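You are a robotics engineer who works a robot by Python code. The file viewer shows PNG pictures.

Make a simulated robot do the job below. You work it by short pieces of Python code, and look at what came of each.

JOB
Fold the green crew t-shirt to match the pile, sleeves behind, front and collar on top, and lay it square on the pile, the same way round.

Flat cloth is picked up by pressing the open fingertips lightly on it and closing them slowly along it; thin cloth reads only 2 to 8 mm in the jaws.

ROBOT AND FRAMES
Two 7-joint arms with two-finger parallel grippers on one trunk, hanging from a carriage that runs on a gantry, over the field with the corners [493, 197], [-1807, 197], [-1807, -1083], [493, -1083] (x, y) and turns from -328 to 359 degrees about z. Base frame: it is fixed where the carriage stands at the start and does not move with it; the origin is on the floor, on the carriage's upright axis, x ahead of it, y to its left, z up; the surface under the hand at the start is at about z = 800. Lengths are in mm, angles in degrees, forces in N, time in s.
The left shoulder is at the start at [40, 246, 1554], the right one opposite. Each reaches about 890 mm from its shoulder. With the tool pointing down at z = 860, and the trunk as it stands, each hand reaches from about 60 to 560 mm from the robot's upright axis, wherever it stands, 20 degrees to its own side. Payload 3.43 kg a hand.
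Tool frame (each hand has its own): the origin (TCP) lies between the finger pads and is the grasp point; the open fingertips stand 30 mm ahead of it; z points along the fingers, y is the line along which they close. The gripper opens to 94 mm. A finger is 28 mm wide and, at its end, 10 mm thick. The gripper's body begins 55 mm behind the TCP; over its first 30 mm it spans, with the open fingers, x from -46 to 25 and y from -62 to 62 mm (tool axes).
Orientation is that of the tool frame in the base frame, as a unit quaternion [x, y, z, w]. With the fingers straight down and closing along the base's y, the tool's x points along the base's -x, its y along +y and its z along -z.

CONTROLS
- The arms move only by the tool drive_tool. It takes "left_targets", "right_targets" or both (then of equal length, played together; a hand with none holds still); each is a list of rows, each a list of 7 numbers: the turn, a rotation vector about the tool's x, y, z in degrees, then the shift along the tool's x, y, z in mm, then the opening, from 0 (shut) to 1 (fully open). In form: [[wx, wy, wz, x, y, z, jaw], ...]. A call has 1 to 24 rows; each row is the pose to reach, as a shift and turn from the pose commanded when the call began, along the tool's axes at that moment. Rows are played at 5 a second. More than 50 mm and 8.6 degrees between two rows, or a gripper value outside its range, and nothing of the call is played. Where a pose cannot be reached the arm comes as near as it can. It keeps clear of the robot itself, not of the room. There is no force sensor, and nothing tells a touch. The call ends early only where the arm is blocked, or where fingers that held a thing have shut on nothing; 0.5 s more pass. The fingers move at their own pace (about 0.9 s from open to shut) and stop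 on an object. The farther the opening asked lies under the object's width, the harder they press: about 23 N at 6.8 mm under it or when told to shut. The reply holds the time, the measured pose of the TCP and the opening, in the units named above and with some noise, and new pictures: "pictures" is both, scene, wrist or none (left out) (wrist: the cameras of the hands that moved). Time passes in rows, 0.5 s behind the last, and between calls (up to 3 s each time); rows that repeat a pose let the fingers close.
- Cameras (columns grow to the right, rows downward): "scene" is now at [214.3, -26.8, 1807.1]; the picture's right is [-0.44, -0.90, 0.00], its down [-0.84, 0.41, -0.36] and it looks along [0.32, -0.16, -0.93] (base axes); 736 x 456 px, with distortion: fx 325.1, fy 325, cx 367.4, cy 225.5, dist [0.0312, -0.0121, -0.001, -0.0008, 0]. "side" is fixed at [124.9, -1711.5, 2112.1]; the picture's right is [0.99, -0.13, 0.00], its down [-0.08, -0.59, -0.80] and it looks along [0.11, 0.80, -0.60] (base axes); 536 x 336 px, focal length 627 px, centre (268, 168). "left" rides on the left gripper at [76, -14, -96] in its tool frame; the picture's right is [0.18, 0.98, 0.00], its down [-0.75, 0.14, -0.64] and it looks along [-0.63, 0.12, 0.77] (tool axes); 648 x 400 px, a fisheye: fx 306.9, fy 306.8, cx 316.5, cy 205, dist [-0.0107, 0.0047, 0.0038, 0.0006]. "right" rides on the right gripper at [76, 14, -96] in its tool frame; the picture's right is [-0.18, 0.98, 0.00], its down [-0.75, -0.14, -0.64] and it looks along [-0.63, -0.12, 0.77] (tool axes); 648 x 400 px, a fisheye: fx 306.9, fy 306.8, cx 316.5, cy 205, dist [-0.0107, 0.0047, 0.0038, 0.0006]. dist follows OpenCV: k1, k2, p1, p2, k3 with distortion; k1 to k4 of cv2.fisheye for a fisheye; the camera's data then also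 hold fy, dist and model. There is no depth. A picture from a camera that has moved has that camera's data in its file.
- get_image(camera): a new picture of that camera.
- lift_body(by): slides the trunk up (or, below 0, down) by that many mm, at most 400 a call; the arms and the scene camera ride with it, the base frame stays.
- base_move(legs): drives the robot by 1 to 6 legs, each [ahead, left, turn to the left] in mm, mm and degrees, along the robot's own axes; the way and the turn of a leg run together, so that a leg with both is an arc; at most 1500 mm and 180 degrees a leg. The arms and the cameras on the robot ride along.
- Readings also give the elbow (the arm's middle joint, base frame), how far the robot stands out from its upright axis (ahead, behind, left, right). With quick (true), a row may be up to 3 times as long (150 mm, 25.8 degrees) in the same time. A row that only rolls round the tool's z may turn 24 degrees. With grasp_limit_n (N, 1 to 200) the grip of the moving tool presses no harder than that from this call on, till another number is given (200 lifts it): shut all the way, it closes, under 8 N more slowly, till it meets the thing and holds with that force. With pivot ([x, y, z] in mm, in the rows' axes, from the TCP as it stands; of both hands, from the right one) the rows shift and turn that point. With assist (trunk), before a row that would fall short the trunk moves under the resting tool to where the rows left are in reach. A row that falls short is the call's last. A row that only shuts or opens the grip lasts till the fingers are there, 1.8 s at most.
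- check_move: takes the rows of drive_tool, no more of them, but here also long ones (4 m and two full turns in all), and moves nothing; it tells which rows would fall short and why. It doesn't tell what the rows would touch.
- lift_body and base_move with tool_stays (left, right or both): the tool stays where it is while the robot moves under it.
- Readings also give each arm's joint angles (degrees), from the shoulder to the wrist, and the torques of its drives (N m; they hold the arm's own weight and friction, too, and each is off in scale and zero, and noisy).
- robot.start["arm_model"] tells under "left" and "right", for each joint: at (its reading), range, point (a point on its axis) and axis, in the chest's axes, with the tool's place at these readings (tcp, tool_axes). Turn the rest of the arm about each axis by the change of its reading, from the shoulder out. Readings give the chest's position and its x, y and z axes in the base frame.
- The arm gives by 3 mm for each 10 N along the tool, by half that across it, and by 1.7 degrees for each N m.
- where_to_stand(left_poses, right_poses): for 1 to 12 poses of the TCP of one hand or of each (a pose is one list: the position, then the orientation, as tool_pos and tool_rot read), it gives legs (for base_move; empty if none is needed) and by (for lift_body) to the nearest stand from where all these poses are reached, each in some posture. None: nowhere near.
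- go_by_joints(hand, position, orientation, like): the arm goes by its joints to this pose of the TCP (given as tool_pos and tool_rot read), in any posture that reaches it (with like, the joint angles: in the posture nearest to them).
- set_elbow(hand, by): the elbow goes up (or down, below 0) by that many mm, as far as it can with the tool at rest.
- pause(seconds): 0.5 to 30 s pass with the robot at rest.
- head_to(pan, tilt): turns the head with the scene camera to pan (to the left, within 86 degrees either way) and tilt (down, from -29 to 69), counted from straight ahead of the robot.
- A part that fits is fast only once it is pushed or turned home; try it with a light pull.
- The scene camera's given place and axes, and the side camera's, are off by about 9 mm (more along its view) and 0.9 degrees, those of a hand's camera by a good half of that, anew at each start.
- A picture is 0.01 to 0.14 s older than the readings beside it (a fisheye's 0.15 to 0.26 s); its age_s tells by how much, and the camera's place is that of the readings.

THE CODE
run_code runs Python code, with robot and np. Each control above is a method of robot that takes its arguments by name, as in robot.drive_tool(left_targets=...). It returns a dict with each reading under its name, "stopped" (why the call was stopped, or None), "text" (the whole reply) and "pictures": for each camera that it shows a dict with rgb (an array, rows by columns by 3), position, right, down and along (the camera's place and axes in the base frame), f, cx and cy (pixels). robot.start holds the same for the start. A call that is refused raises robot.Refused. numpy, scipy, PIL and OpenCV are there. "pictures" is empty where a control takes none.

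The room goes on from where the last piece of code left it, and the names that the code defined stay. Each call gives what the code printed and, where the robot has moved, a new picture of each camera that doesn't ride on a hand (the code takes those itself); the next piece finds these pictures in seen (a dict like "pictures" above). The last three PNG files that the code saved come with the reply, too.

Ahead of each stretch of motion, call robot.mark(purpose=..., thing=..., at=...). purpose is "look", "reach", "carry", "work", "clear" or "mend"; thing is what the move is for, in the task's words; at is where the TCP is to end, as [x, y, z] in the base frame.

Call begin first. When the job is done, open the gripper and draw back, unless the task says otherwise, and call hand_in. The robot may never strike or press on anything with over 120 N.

Request:
begin()

```text
The code runs in /workdir/runs/start0.
clock: 0.0
left_tool_pos: [453.5, 94.2, 1073.0]
left_tool_rot: [0.0, 1.0, 0.0, 0.0]
left_gripper_width: 94.1
left_joint angles: [7.8, -3.0, -19.8, 92.9, -0.6, -101.2, 20.6]
left_joint torques: [11.96, -4.99, 0.04, 8.04, -0.03, -0.13, 0.14]
left_elbow: [115.0, 218.0, 1223.0]
right_tool_pos: [489.5, -351.1, 1065.8]
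right_tool_rot: [0.001, 1.0, 0.001, 0.0]
right_gripper_width: 94.1
right_joint angles: [11.7, 2.3, 14.0, 87.3, -3.6, -99.3, -10.6]
right_joint torques: [13.56, 4.46, -0.65, 8.52, 0.01, -0.06, -0.04]
right_elbow: [138.0, -267.0, 1229.0]
trunk travel left (down, up): [-707.0, 74.0]
robot x, y, heading: [1.6, -0.1, 0.0]
stands out: [540.0, 90.0, 310.0, 410.0]
chest position: [-0.0, -0.0, 1553.9]
chest axes: [[1.0, 0.0, 0.0], [0.0, 1.0, 0.0], [0.0, 0.0, 1.0]]
head pan, tilt: [-26.3, 68.8]
at 0 s; pictures: scene, side
```

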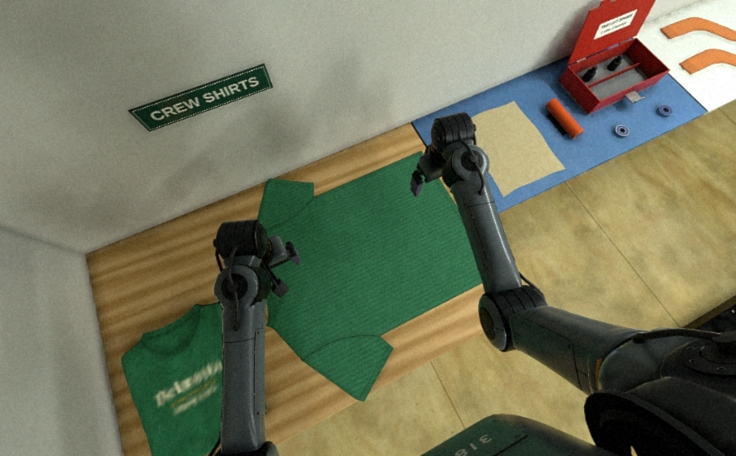

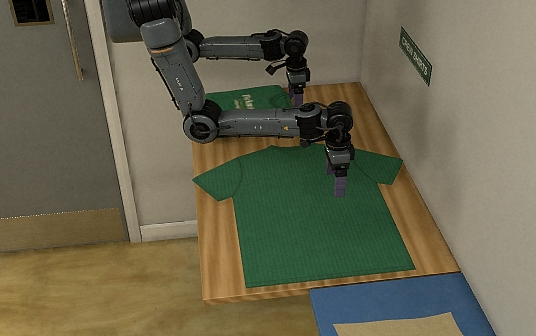

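```python
import json, cv2
from PIL import Image
s=robot.start
for k,v in s.items():
    if k not in('pictures',): print(k, v if k!='text' else '')
for c,p in s['pictures'].items():
    print(c,{k:v for k,v in p.items() if k!='rgb'})
    Image.fromarray(p['rgb']).resize((p['rgb'].shape[1]*2,p['rgb'].shape[0]*2),Image.LANCZOS).save(f'{c}0.png')
```

```text
stopped None
text 
clock 0.0
left_tool_pos [453.5, 94.2, 1073.0]
left_tool_rot [0.0, 1.0, 0.0, 0.0]
left_gripper_width 94.1
left_joint angles [7.8, -3.0, -19.8, 92.9, -0.6, -101.2, 20.6]
left_joint torques [11.96, -4.99, 0.04, 8.04, -0.03, -0.13, 0.14]
left_elbow [115.0, 218.0, 1223.0]
right_tool_pos [489.5, -351.1, 1065.8]
right_tool_rot [0.001, 1.0, 0.001, 0.0]
right_gripper_width 94.1
right_joint angles [11.7, 2.3, 14.0, 87.3, -3.6, -99.3, -10.6]
right_joint torques [13.56, 4.46, -0.65, 8.52, 0.01, -0.06, -0.04]
right_elbow [138.0, -267.0, 1229.0]
trunk travel left (down, up) [-707.0, 74.0]
robot x, y, heading [1.6, -0.1, 0.0]
stands out [540.0, 90.0, 310.0, 410.0]
chest position [-0.0, -0.0, 1553.9]
chest axes [[1.0, 0.0, 0.0], [0.0, 1.0, 0.0], [0.0, 0.0, 1.0]]
head pan, tilt [-26.3, 68.8]
arm_model {'left': {'at': [7.82, -2.98, -19.76, 92.86, -0.62, -101.25, 20.57], 'range': [[-66.0, 170.0], [-23.0, 147.0], [-147.0, 147.0], [2.0, 144.0], [-84.0, 84.0], [-115.0, 115.0], [-172.0, 172.0]], 'point': [[40.0, 173.2, 0.0], [40.0, 246.2, 0.0], [53.8, 240.9, -100.5], [115.1, 218.0, -330.6], [381.8, 121.1, -306.2], [453.6, 94.2, -290.9], [453.6, 94.2, -345.9]], 'axis': [[0.0, -1.0, 0.0], [0.9907, 0.0, 0.1361], [-0.136, 0.052, 0.9893], [-0.3416, -0.9398, 0.0024], [-0.1823, 0.0688, 0.9808], [-0.3515, -0.9362, 0.0003], [0.0003, 0.0002, 1.0]], 'slides': [False, False, False, False, False, False, False], 'tcp': [453.5, 94.1, -480.9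], 'tool_axes': [[-1.0, 0.0002, 0.0003], [0.0002, 1.0, -0.0002], [-0.0003, -0.0002, -1.0]]}, 'right': {'at': [11.68, 2.29, 14.01, 87.33, -3.56, -99.28, -10.56], 'range': [[-66.0, 170.0], [-23.0, 147.0], [-147.0, 147.0], [2.0, 144.0], [-84.0, 84.0], [-115.0, 115.0], [-172.0, 172.0]], 'point': [[40.0, -173.2, 0.0], [40.0, -246.2, 0.0], [60.6, -250.2, -99.4], [138.2, -267.3, -325.1], [413.8, -337.1, -310.6], [489.7, -351.4, -298.1], [489.6, -351.3, -353.1]], 'axis': [[0.0, -1.0, 0.0], [-0.9793, 0.0, -0.2024], [0.2022, -0.0399, -0.9785], [-0.245, -0.9695, -0.0111], [0.1578, -0.0286, -0.9871], [-0.1851, -0.9827, -0.0011], [-0.0007, 0.0013, -1.0]], 'slides': [False, False, False, False, False, False, False], 'tcp': [489.5, -351.1, -488.1], 'tool_axes': [[-1.0, 0.0019, 0.0007], [0.0019, 1.0, 0.0013], [-0.0007, 0.0013, -1.0]]}}
scene {'position': array([ 214.3,  -26.8, 1807.1]), 'right': array([-0.4429, -0.8966,  0.    ]), 'down': array([-0.8356,  0.4128, -0.3624]), 'along': array([ 0.3249, -0.1605, -0.932 ]), 'f': 325.1, 'cx': 367.4, 'cy': 225.5, 'fy': 325.0, 'dist': array([ 0.0312, -0.0121, -0.001 , -0.0008,  0.    ]), 'model': 'radial', 'age_s': 0.03}
right {'position': array([ 412.8, -338.7, 1163.6]), 'right': array([1.863e-01, 9.825e-01, 4.000e-04]), 'down': array([ 0.7541, -0.1432,  0.6409]), 'along': array([ 0.6298, -0.119 , -0.7676]), 'f': 306.9, 'cx': 316.5, 'cy': 205.0, 'fy': 306.8, 'dist': array([-0.0107,  0.0047,  0.0038,  0.0006]), 'model': 'fisheye', 'age_s': 0.196}
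left {'position': array([ 376.8,   79.9, 1169.9]), 'right': array([-1.837e-01,  9.829e-01, -6.000e-04]), 'down': array([0.7542, 0.1413, 0.6412]), 'along': array([ 0.6304,  0.1173, -0.7673]), 'f': 306.9, 'cx': 316.5, 'cy': 205.0, 'fy': 306.8, 'dist': array([-0.0107,  0.0047,  0.0038,  0.0006]), 'model': 'fisheye', 'age_s': 0.253}
side {'position': array([  124.9, -1711.5,  2112.1]), 'right': array([ 0.991 , -0.1339,  0.    ]), 'down': array([-0.0798, -0.5908, -0.8028]), 'along': array([ 0.1075,  0.7956, -0.5962]), 'f': 627.0, 'cx': 268.0, 'cy': 168.0, 'age_s': 0.034}
at 0 s; pictures: right0.png, left0.png, side0.png
```

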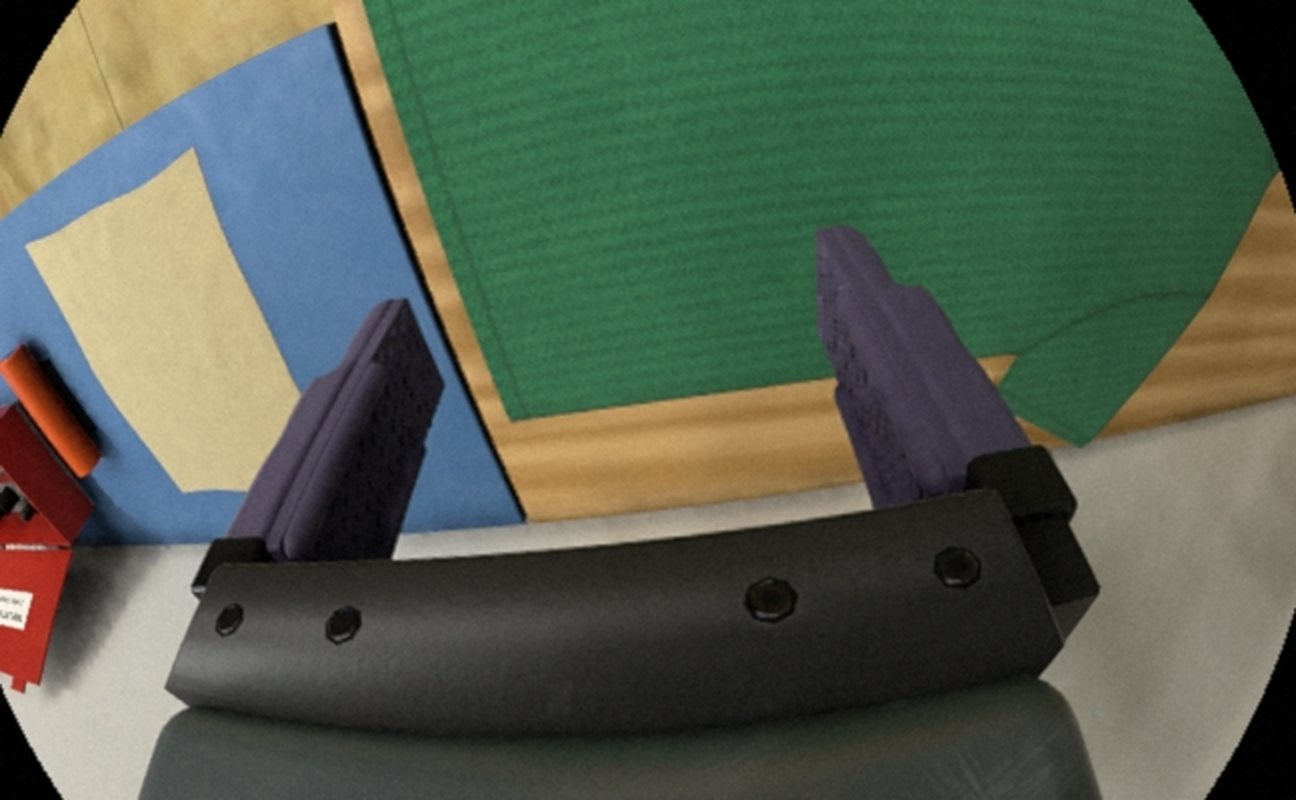

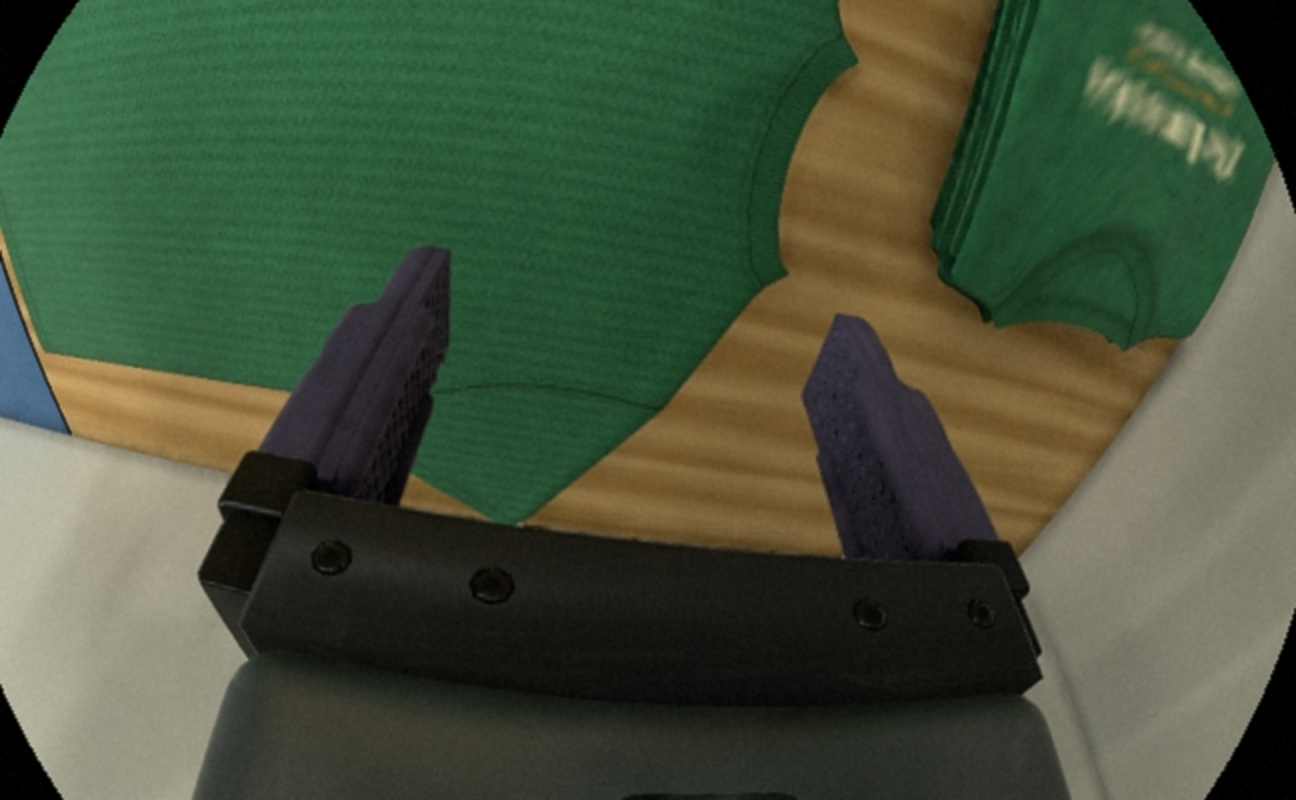

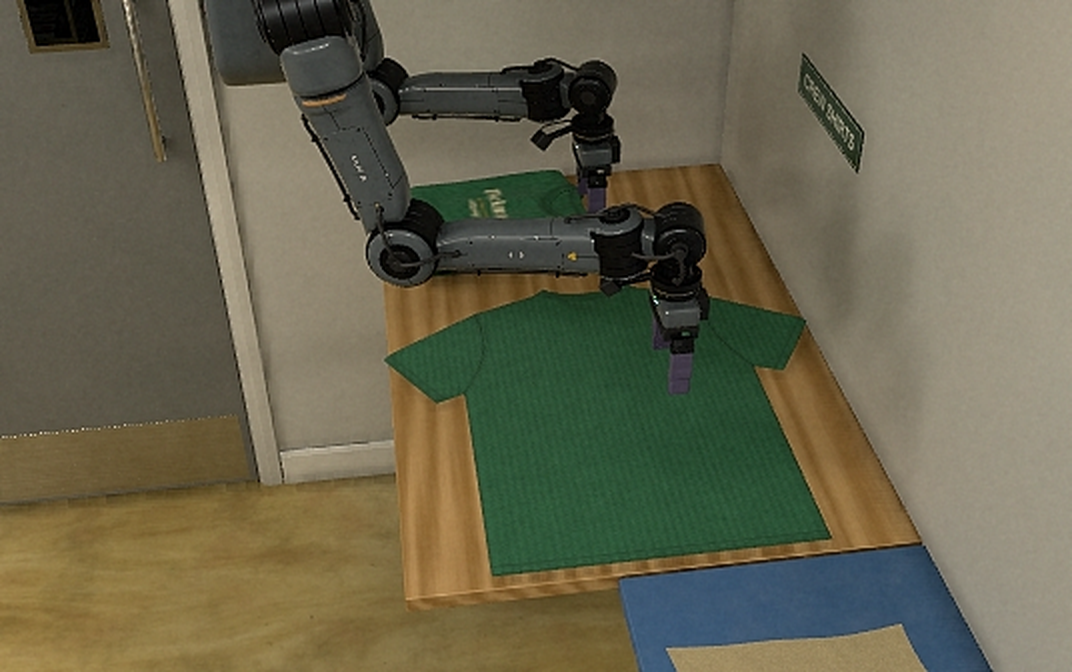

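```python
from scipy.spatial.transform import Rotation as R
def proj(p,X):
    X=np.asarray(X,float); d=X-np.asarray(p['position'])
    x=d@np.asarray(p['right']); y=d@np.asarray(p['down']); z=d@np.asarray(p['along'])
    m=p.get('model'); fy=p.get('fy',p['f'])
    if m=='fisheye':
        r=np.hypot(x,y); th=np.arctan2(r,z); k=p['dist']
        td=th*(1+k[0]*th**2+k[1]*th**4+k[2]*th**6+k[3]*th**8)
        u=x/np.maximum(r,1e-9)*td; v=y/np.maximum(r,1e-9)*td
    else:
        z=np.where(z>1,z,np.nan)
        u=x/z; v=y/z
        if m=='radial':
            k1,k2,p1,p2,k3=p['dist']; r2=u*u+v*v; r2=np.where(r2<2.5,r2,np.nan)
            c=1+k1*r2+k2*r2**2+k3*r2**3
            u,v=u*c+2*p1*u*v+p2*(r2+2*u*u), v*c+p1*(r2+2*v*v)+2*p2*u*v
    return np.stack([u*p['f']+p['cx'],v*fy+p['cy']],-1)
def ray(p,uv):
    uv=np.asarray(uv,float).reshape(-1,1,2)
    K=np.array([[p['f'],0,p['cx']],[0,p.get('fy',p['f']),p['cy']],[0,0,1]])
    m=p.get('model')
    if m=='fisheye': n=cv2.fisheye.undistortPoints(uv,K,np.array(p['dist'],float))
    elif m=='radial': n=cv2.undistortPoints(uv,K,np.array(p['dist'],float))
    else: n=cv2.undistortPoints(uv,K,None)
    n=n.reshape(-1,2)
    d=n[:,:1]*p['right']+n[:,1:]*p['down']+np.asarray(p['along'])
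    return d/np.linalg.norm(d,axis=1,keepdims=True)
def onz(p,uv,z=800):
    d=ray(p,uv); o=np.asarray(p['position']); return o+d*((z-o[2])/d[:,2:])
def tri(obs):
    A=np.zeros((3,3));b=np.zeros(3)
    for p,uv in obs:
        d=ray(p,uv)[0];M=np.eye(3)-np.outer(d,d);A+=M;b+=M@p['position']
    X=np.linalg.solve(A,b)
    return X,[np.round(proj(p,X)-uv,1) for p,uv in obs]
def ortho(p,z=800,xr=(0,950),yr=(-600,750),sc=1.0,grid=100,name=None):
    # up = +x, left = +y
    xs=np.arange(xr[1],xr[0],-1/sc); ys=np.arange(yr[1],yr[0],-1/sc)
    Y,X=np.meshgrid(ys,xs); P=np.stack([X,Y,np.full_like(X,z)],-1)
    uv=np.nan_to_num(proj(p,P),nan=-10).astype(np.float32)
    im=cv2.remap(np.ascontiguousarray(p['rgb']),uv[...,0],uv[...,1],cv2.INTER_CUBIC)
    if grid:
        ov=im.copy()
        for x in range(int(np.ceil(xr[0]/grid)*grid),xr[1],grid):
            r=int(round((xr[1]-x)*sc)); cv2.line(ov,(0,r),(im.shape[1],r),(255,255,255),1); cv2.putText(im,str(x),(2,r-2),0,0.45,(255,255,0),1);cv2.putText(ov,str(x),(2,r-2),0,0.45,(255,255,0),1)
        for y in range(int(np.ceil(yr[0]/grid)*grid),yr[1],grid):
            c=int(round((yr[1]-y)*sc)); cv2.line(ov,(c,0),(c,im.shape[0]),(255,255,255),1); cv2.putText(im,str(y),(c+2,12),0,0.45,(255,255,0),1);cv2.putText(ov,str(y),(c+2,12),0,0.45,(255,255,0),1)
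        im=cv2.addWeighted(im,0.7,ov,0.3,0)
    if name: Image.fromarray(im).save(name)
    return im
P0=s['pictures']
ortho(P0['scene'],name='o1.png');ortho(P0['side'],name='o2.png');ortho(P0['left'],name='o3.png');
```

```text
at 0 s; pictures: o1.png, o2.png, o3.png
```

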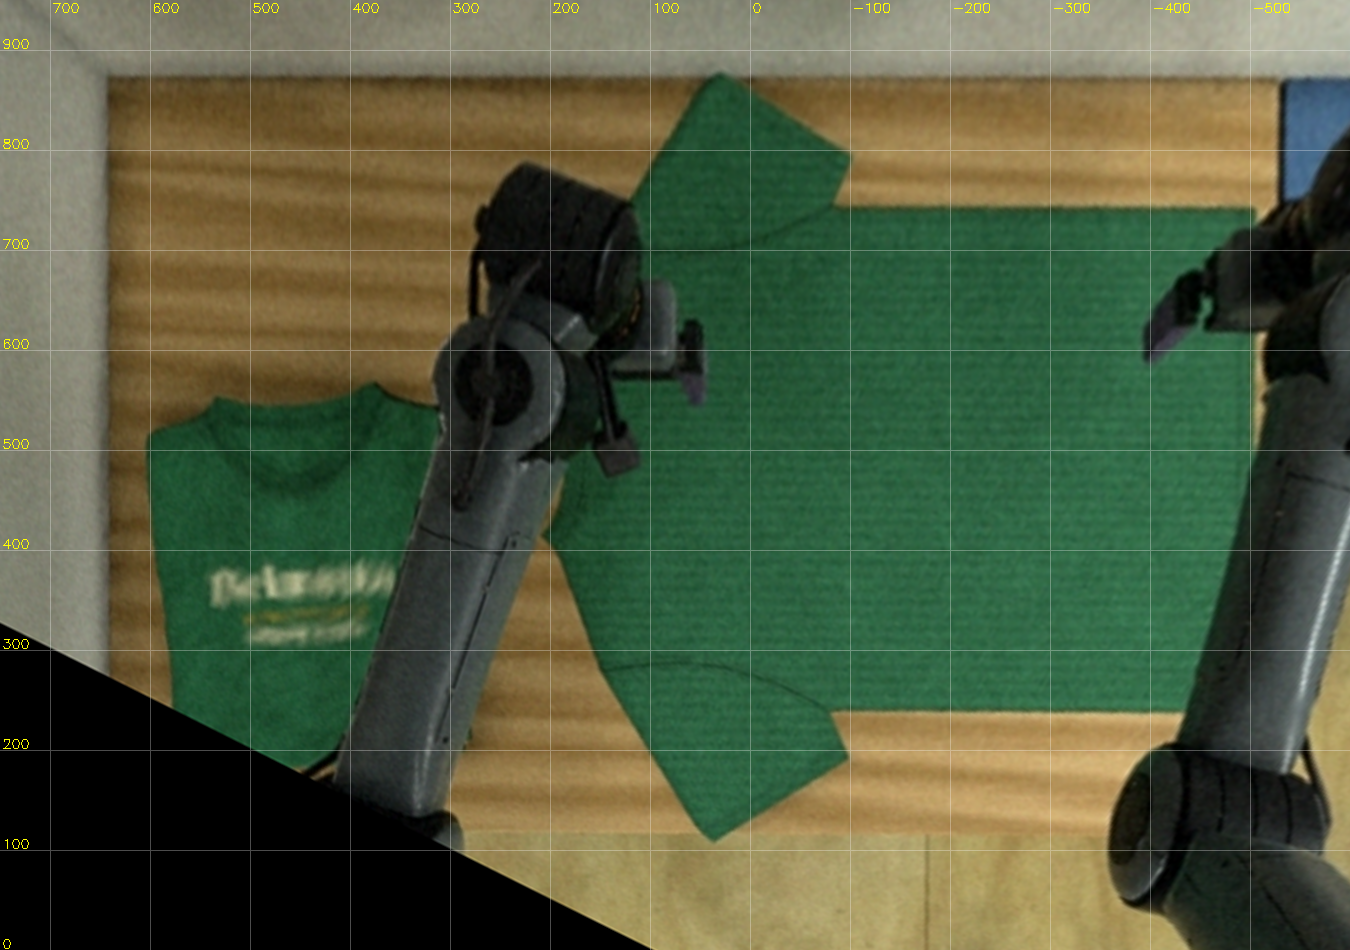

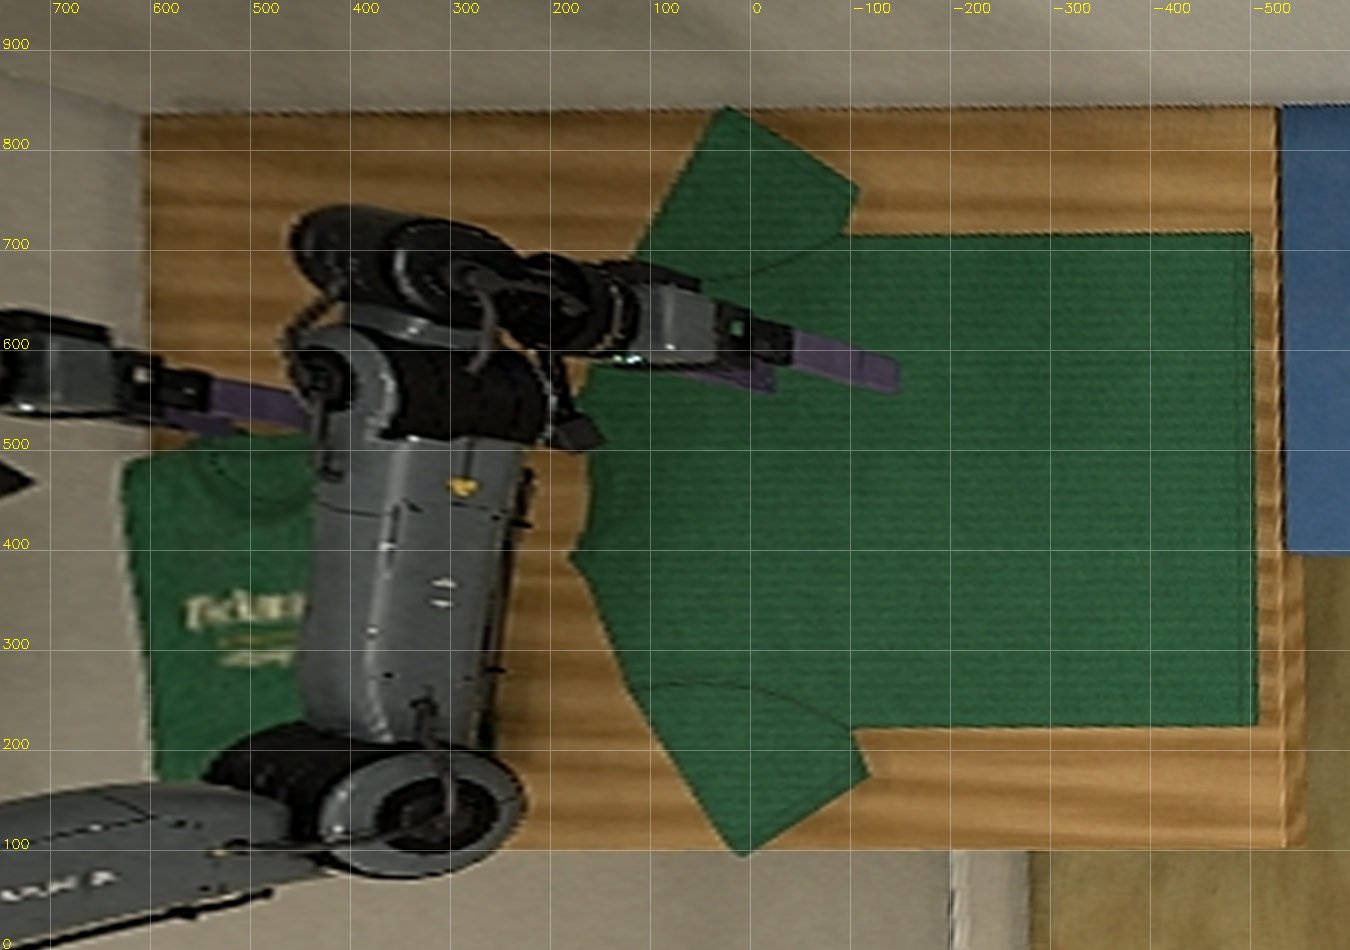

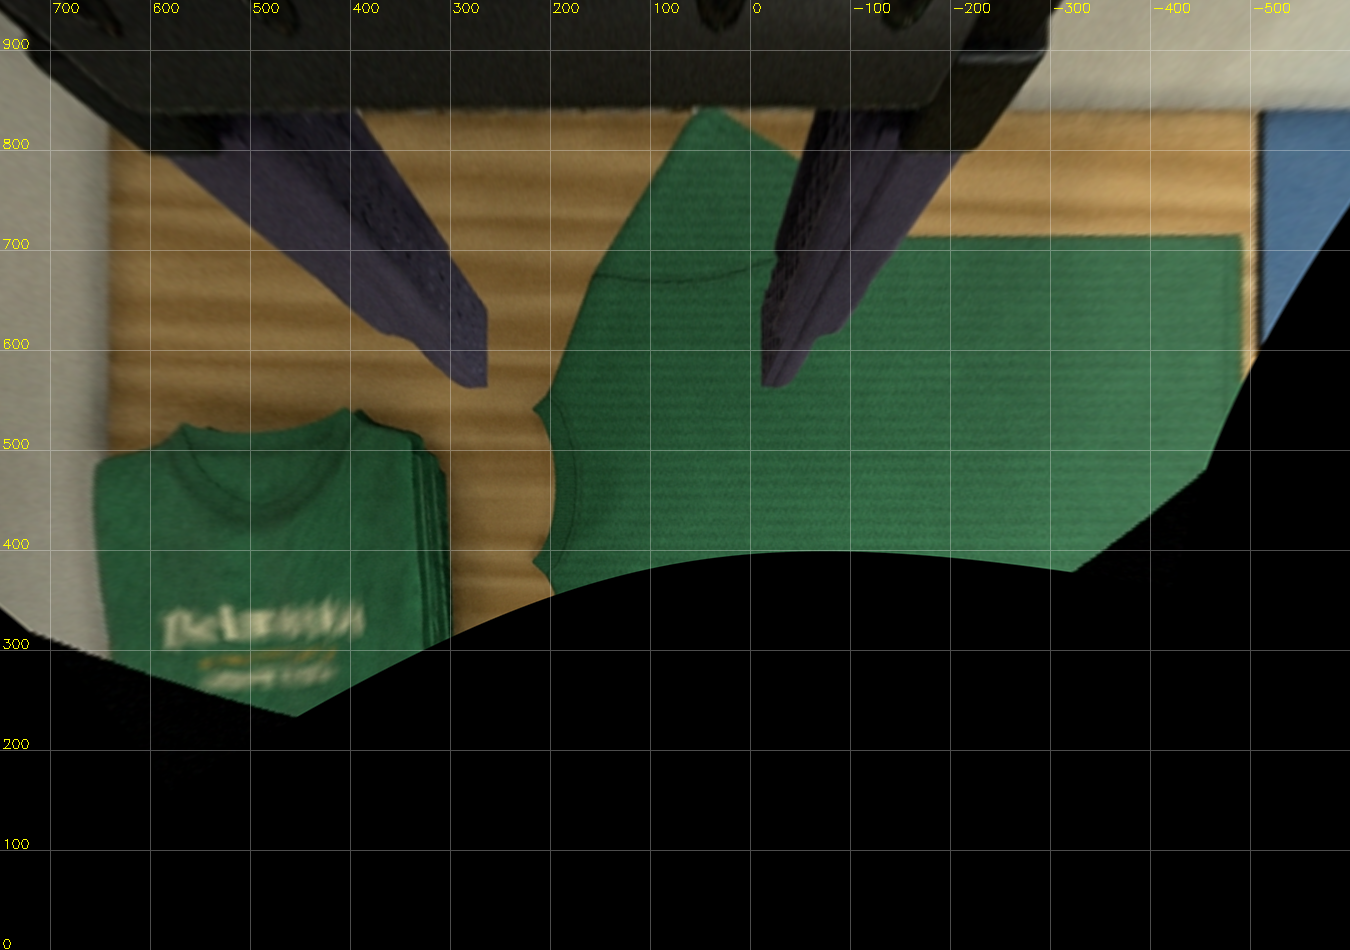

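```python
def grab(cam,n=4):
    acc=None
    for i in range(n):
        r=robot.get_image(camera=cam); p=r['pictures'][cam]
        acc=p['rgb'].astype(float) if acc is None else acc+p['rgb']
    q=dict(p); q['rgb']=(acc/n).round().astype(np.uint8); return q
A0={c:grab(c) for c in ['scene','side','left','right']}
ortho(A0['right'],name='o1.png')
def up(p,name,k=2,box=None):
    im=p['rgb']
    if box: im=im[box[1]:box[3],box[0]:box[2]]
    Image.fromarray(cv2.resize(im,None,fx=k,fy=k,interpolation=cv2.INTER_CUBIC)).save(name)
up(A0['scene'],'a.png',3,(60,100,560,456))
up(A0['side'],'b.png',5,(170,70,480,320))
print({c:A0[c]['position'] for c in A0})
```

```text
{'scene': array([ 214.3,  -26.8, 1807.1]), 'side': array([  124.9, -1711.5,  2112.1]), 'left': array([ 376.8,   79.9, 1169.9]), 'right': array([ 412.8, -338.7, 1163.6])}
at 0 s; pictures: o1.png, a.png, b.png
```

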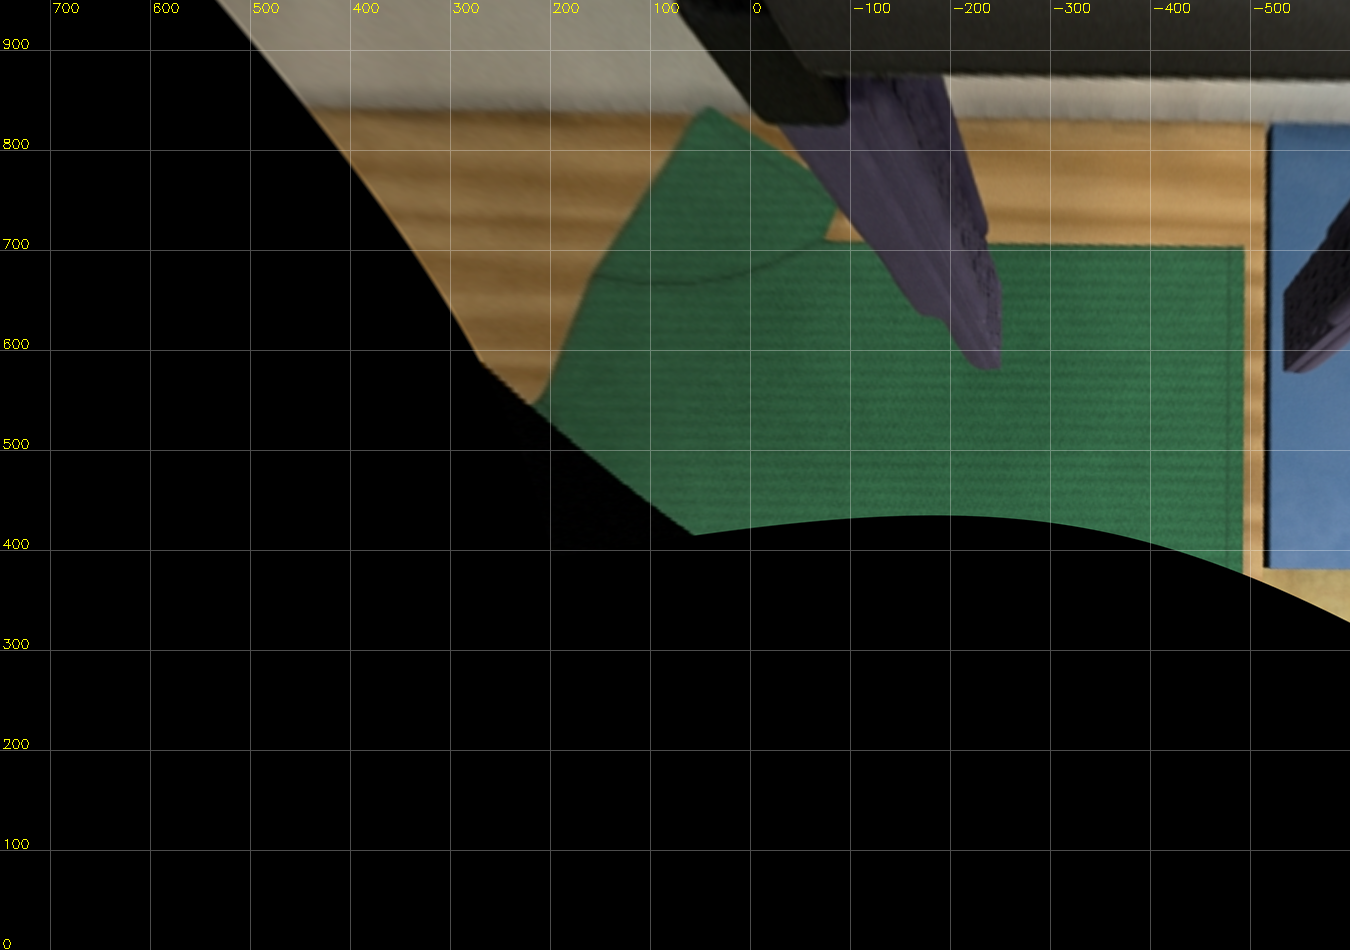

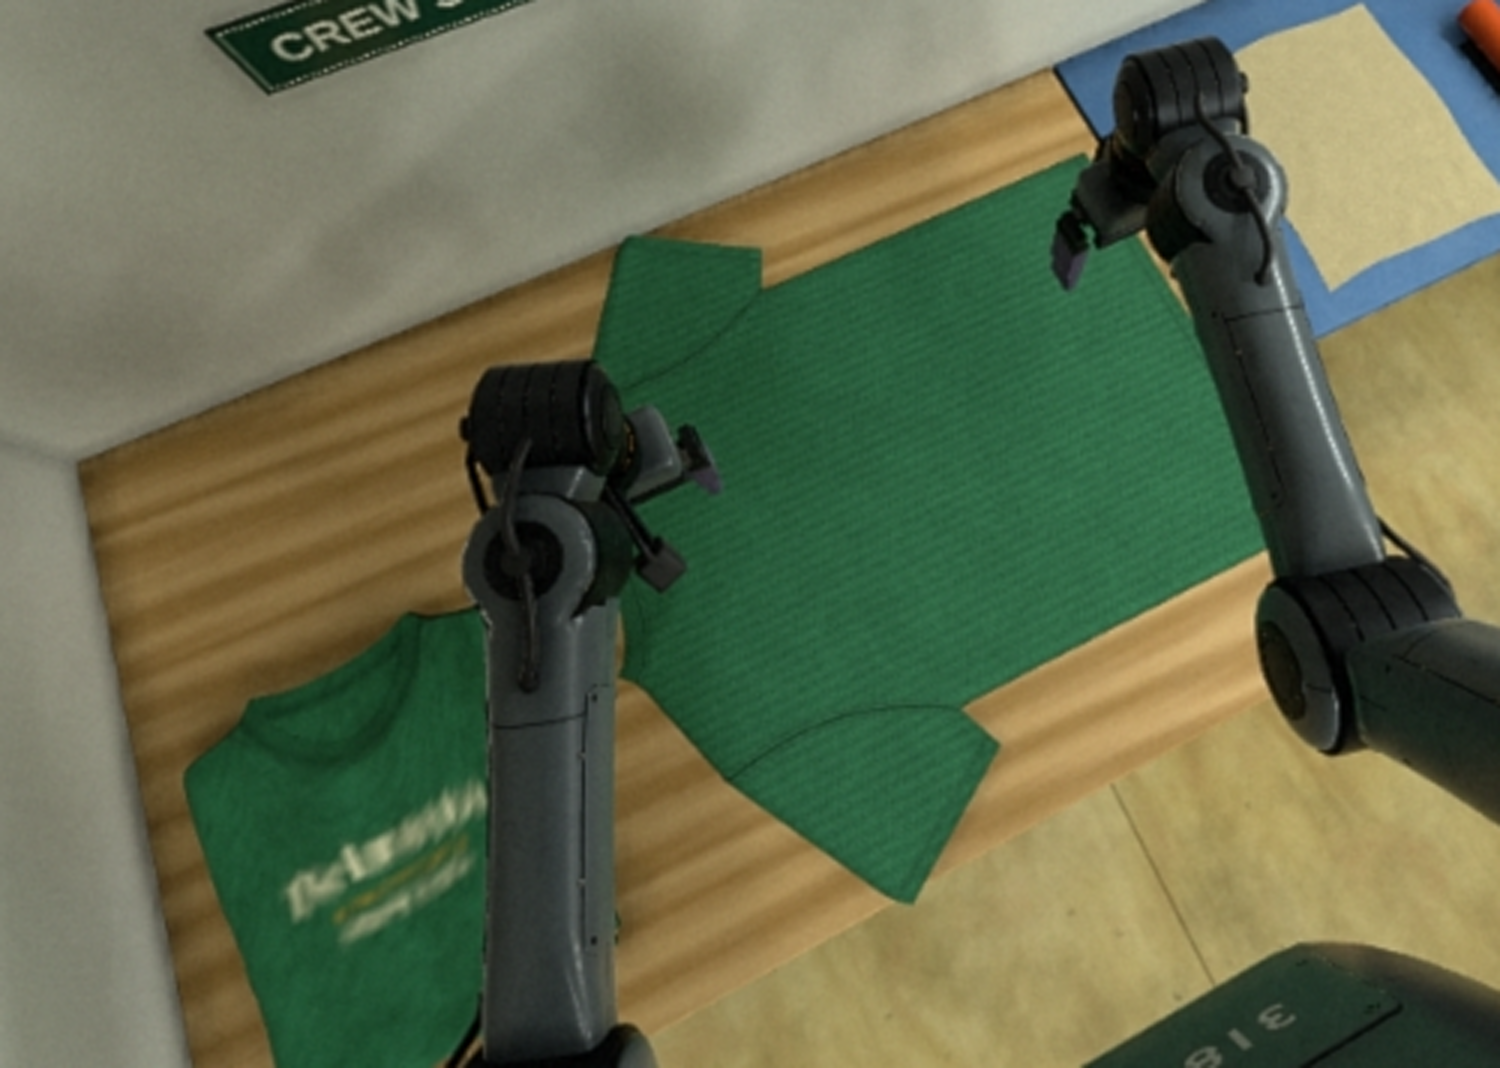

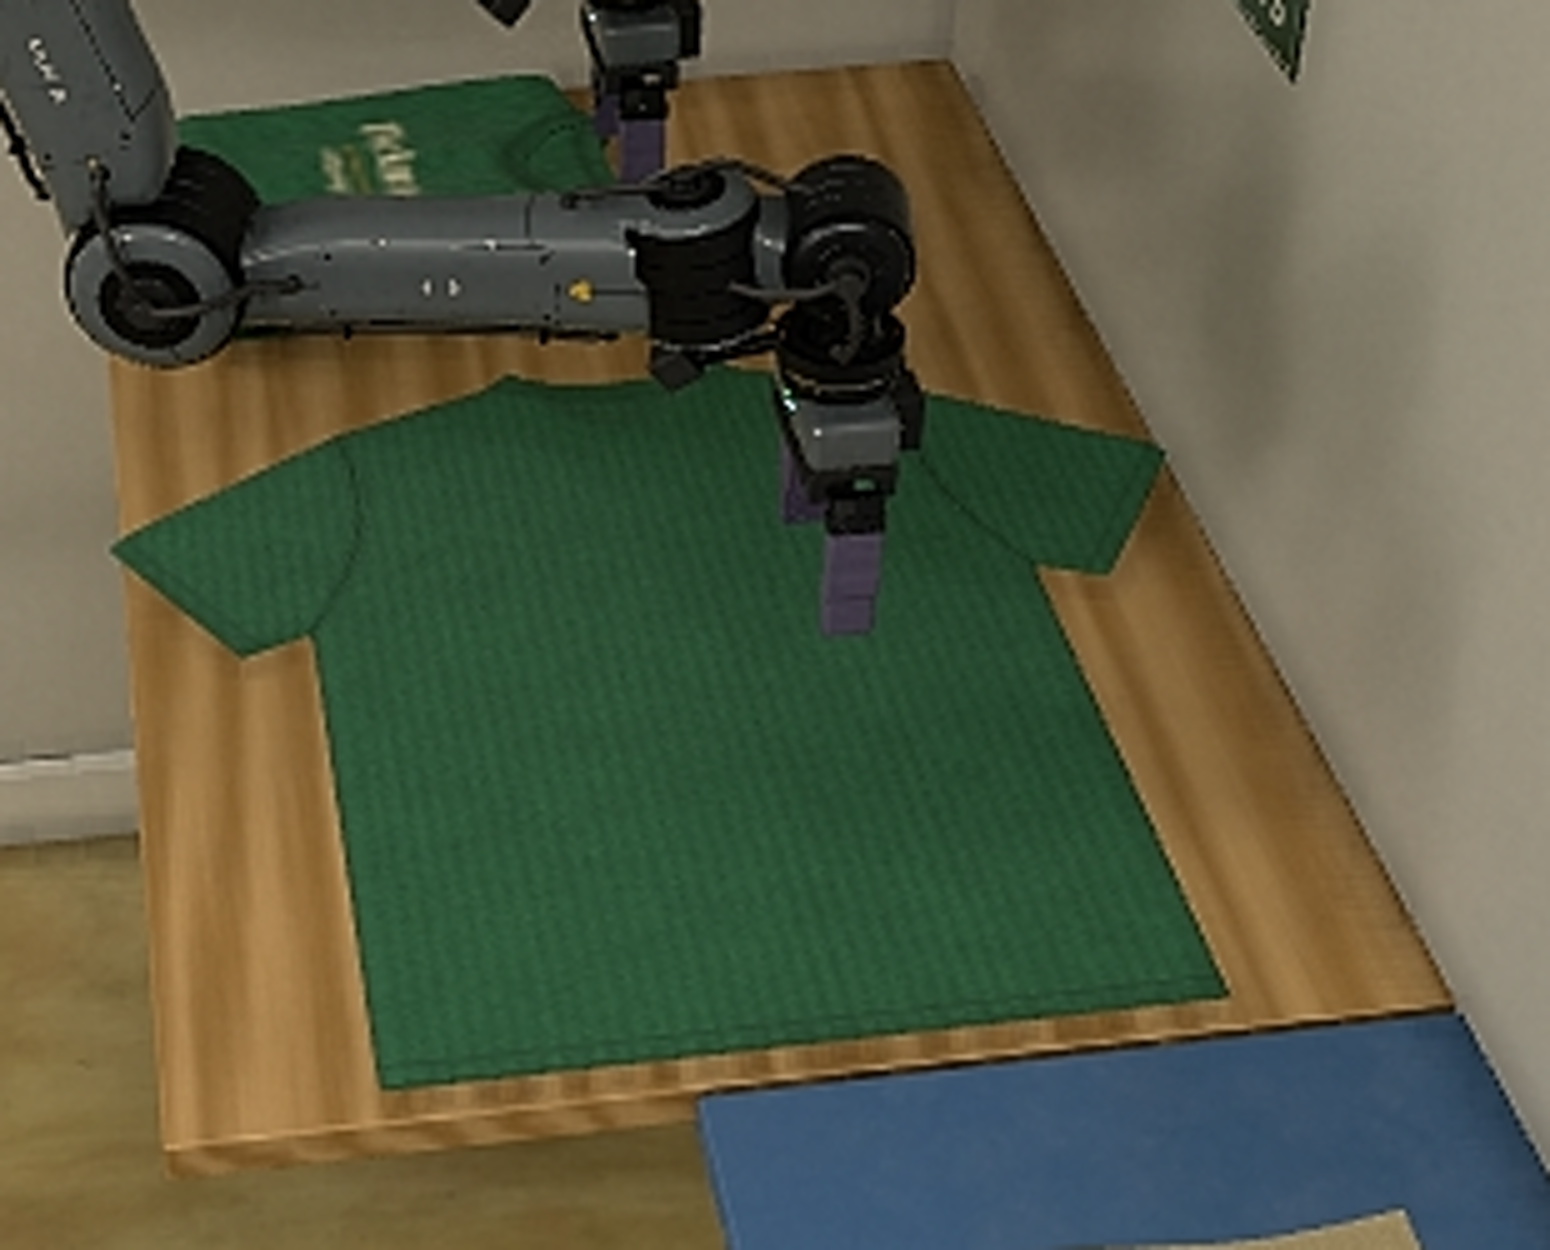

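```python
from scipy.optimize import least_squares
O={'scene':dict(fst=(720,72),fsu=(851,156),fa=(833,207),fh=(1256,208),na=(831,711),nsu=(849,757),nst=(712,842),ns=(601,669),nc=(541,538),tc=(108,76),bc=(1284,78),pl=(217,397),pr=(374,382)),
'side':dict(fst=(726,105),fsu=(860,187),fa=(843,236),fh=(1252,233),nh=(1258,725),na=(852,729),nsu=(871,775),nst=(742,857),ns=(632,693),nc=(568,556),tc=(142,115),bc=(1283,104),bn=(1287,552)),
'left':dict(fh=(1242,235),fs=(593,274),fc=(532,409),nc=(532,562),bc=(1263,111),pl=(184,423),pr=(346,408)),
'right':dict(fst=(708,106),fa=(823,240),fh=(1245,247),fs=(591,274),bc=(1273,124),bn=(1270,567))}
obs=[(c,k,proj(A0[c],[950-v[1],750-v[0],800])) for c in O for k,v in O[c].items()]
names=sorted({k for _,k,_ in obs}); cams=list(O)
def adj(p,d):
    q=dict(p); B=np.stack([p['right'],p['down'],p['along']],1)
    q['position']=np.asarray(p['position'])+B@d[:3]
    B2=B@R.from_rotvec(np.radians(d[3:])).as_matrix()
    q['right'],q['down'],q['along']=B2.T; return q
# finger tips seen in side camera: right hand's near finger, outer face corners
fing=[('side',np.array([489.5-14,-351.1-57,1035.8]),np.array([170+822/5-.4,70+634/5-.4])),('side',np.array([489.5+14,-351.1-57,1035.8]),np.array([170+874/5-.4,70+631/5-.4]))]
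def unpack(v):
    D={c:v[6*i:6*i+6] for i,c in enumerate(cams)}; zt=v[24]; pts={k:v[25+3*i:28+3*i] for i,k in enumerate(names)}
    return D,zt,pts
def res(v):
    D,zt,pts=unpack(v); r=[]
    Q={c:adj(A0[c],D[c]) for c in cams}
    for c,k,uv in obs: r+=list((proj(Q[c],pts[k])-uv)/0.6)
    for c,X,uv in fing: r+=list((proj(Q[c],X)-uv)/1.0)
    for c in cams:
        sp,sr=(6,0.55) if c in('scene','side') else (3,0.3)
        r+=list(D[c][:3]/np.array([sp,sp,sp*1.5]))+list(D[c][3:]/sr)
    for k in names:
        if k in('pl','pr'): continue
        r.append((pts[k][2]-zt-(0 if k in('tc','bc','bn') else 3))/(8 if k in('bc','bn','fst','nst') else 1))
    r.append((zt-800)/10)
    return np.array(r)
v0=np.zeros(25+3*len(names)); v0[24]=800
for i,k in enumerate(names):
    c=[c for c in cams if k in O[c]][0]; v0[25+3*i:28+3*i]=[950-O[c][k][1],750-O[c][k][0],800]
sol=least_squares(res,v0); D,zt,pts=unpack(sol.x)
cov=np.linalg.inv(sol.jac.T@sol.jac)
np.set_printoptions(precision=1,suppress=True,linewidth=150)
print(zt,np.sqrt(cov[24,24]),sol.cost)
for c in D: print(c,np.round(D[c],2).tolist())
for k in pts: print(k,pts[k])
print(sol.fun[:2*len(obs)+4])
```

```text
800.5107982497505 2.7146363638899738 14.120353984043872
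scene [0.54, 7.66, -1.61, -1.08, 0.25, -0.1]
side [-0.07, -0.32, -3.84, 0.49, -0.25, 0.92]
left [-2.28, -0.45, -1.94, 0.03, -0.18, 0.3]
right [2.53, 1.54, 2.94, -0.28, 0.07, -0.38]
bc [ 836.5 -521.4  798.3]
bn [ 389.  -518.8  801.4]
fa [709.2 -74.7 803.6]
fc [539.4 213.9 803.5]
fh [ 706.9 -491.5  803.5]
fs [673.4 152.5 803.5]
fst [838.5  36.8 806.3]
fsu [758.1 -93.  803.4]
na [212.8 -73.5 803.6]
nc [387.2 214.8 803.4]
nh [ 214.1 -487.7  803.5]
ns [253.2 154.7 803.3]
nst [ 82.6  44.9 802.6]
nsu [166.7 -91.6 803.5]
pl [513.9 516.9 836.4]
pr [523.4 362.8 844.7]
tc [839.7 641.7 800.7]
[-0.3  0.4  0.2  0.3 -0.2  0.   0.3  0.1 -0.1 -0.   0.   0.2 -0.2 -0.5  0.6  0.6 -0.8 -1.4 -0.1  0.3  0.6 -0.1 -0.1 -0.2  0.2  0.8 -0.3  0.   0.3
 -0.3  0.2 -0.3  0.   0.1 -0.  -0.  -0.   0.2  0.2  0.1 -0.7 -0.1  0.9 -0.7 -1.2 -0.   0.4  0.4 -0.4  0.6  0.5  0.  -0.1 -0.3 -0.   0.3  0.   0.
 -0.  -0.3  0.  -0.1  0.1 -0.1 -0.2  0.4 -0.3  0.3 -0.2 -0.2  0.3  0.3 -0.1 -0.4  0.5  0.5 -0.  -0.2  0.2  0.2 -0.2 -0.2]
at 0 s; pictures: none, as the robot has not moved
```

```python
def fix(c,p): return adj(p,D[c])
F0={c:fix(c,A0[c]) for c in A0}
ims=[ortho(F0[c],z=840,xr=(100,620),yr=(200,680),sc=1.4,grid=50) for c in ['scene','left','side']]
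Image.fromarray(np.hstack(ims)).save('o1.png')
up(A0['left'],'a.png',5,(420,0,648,200))
```

```text
at 0 s; pictures: a.png
```

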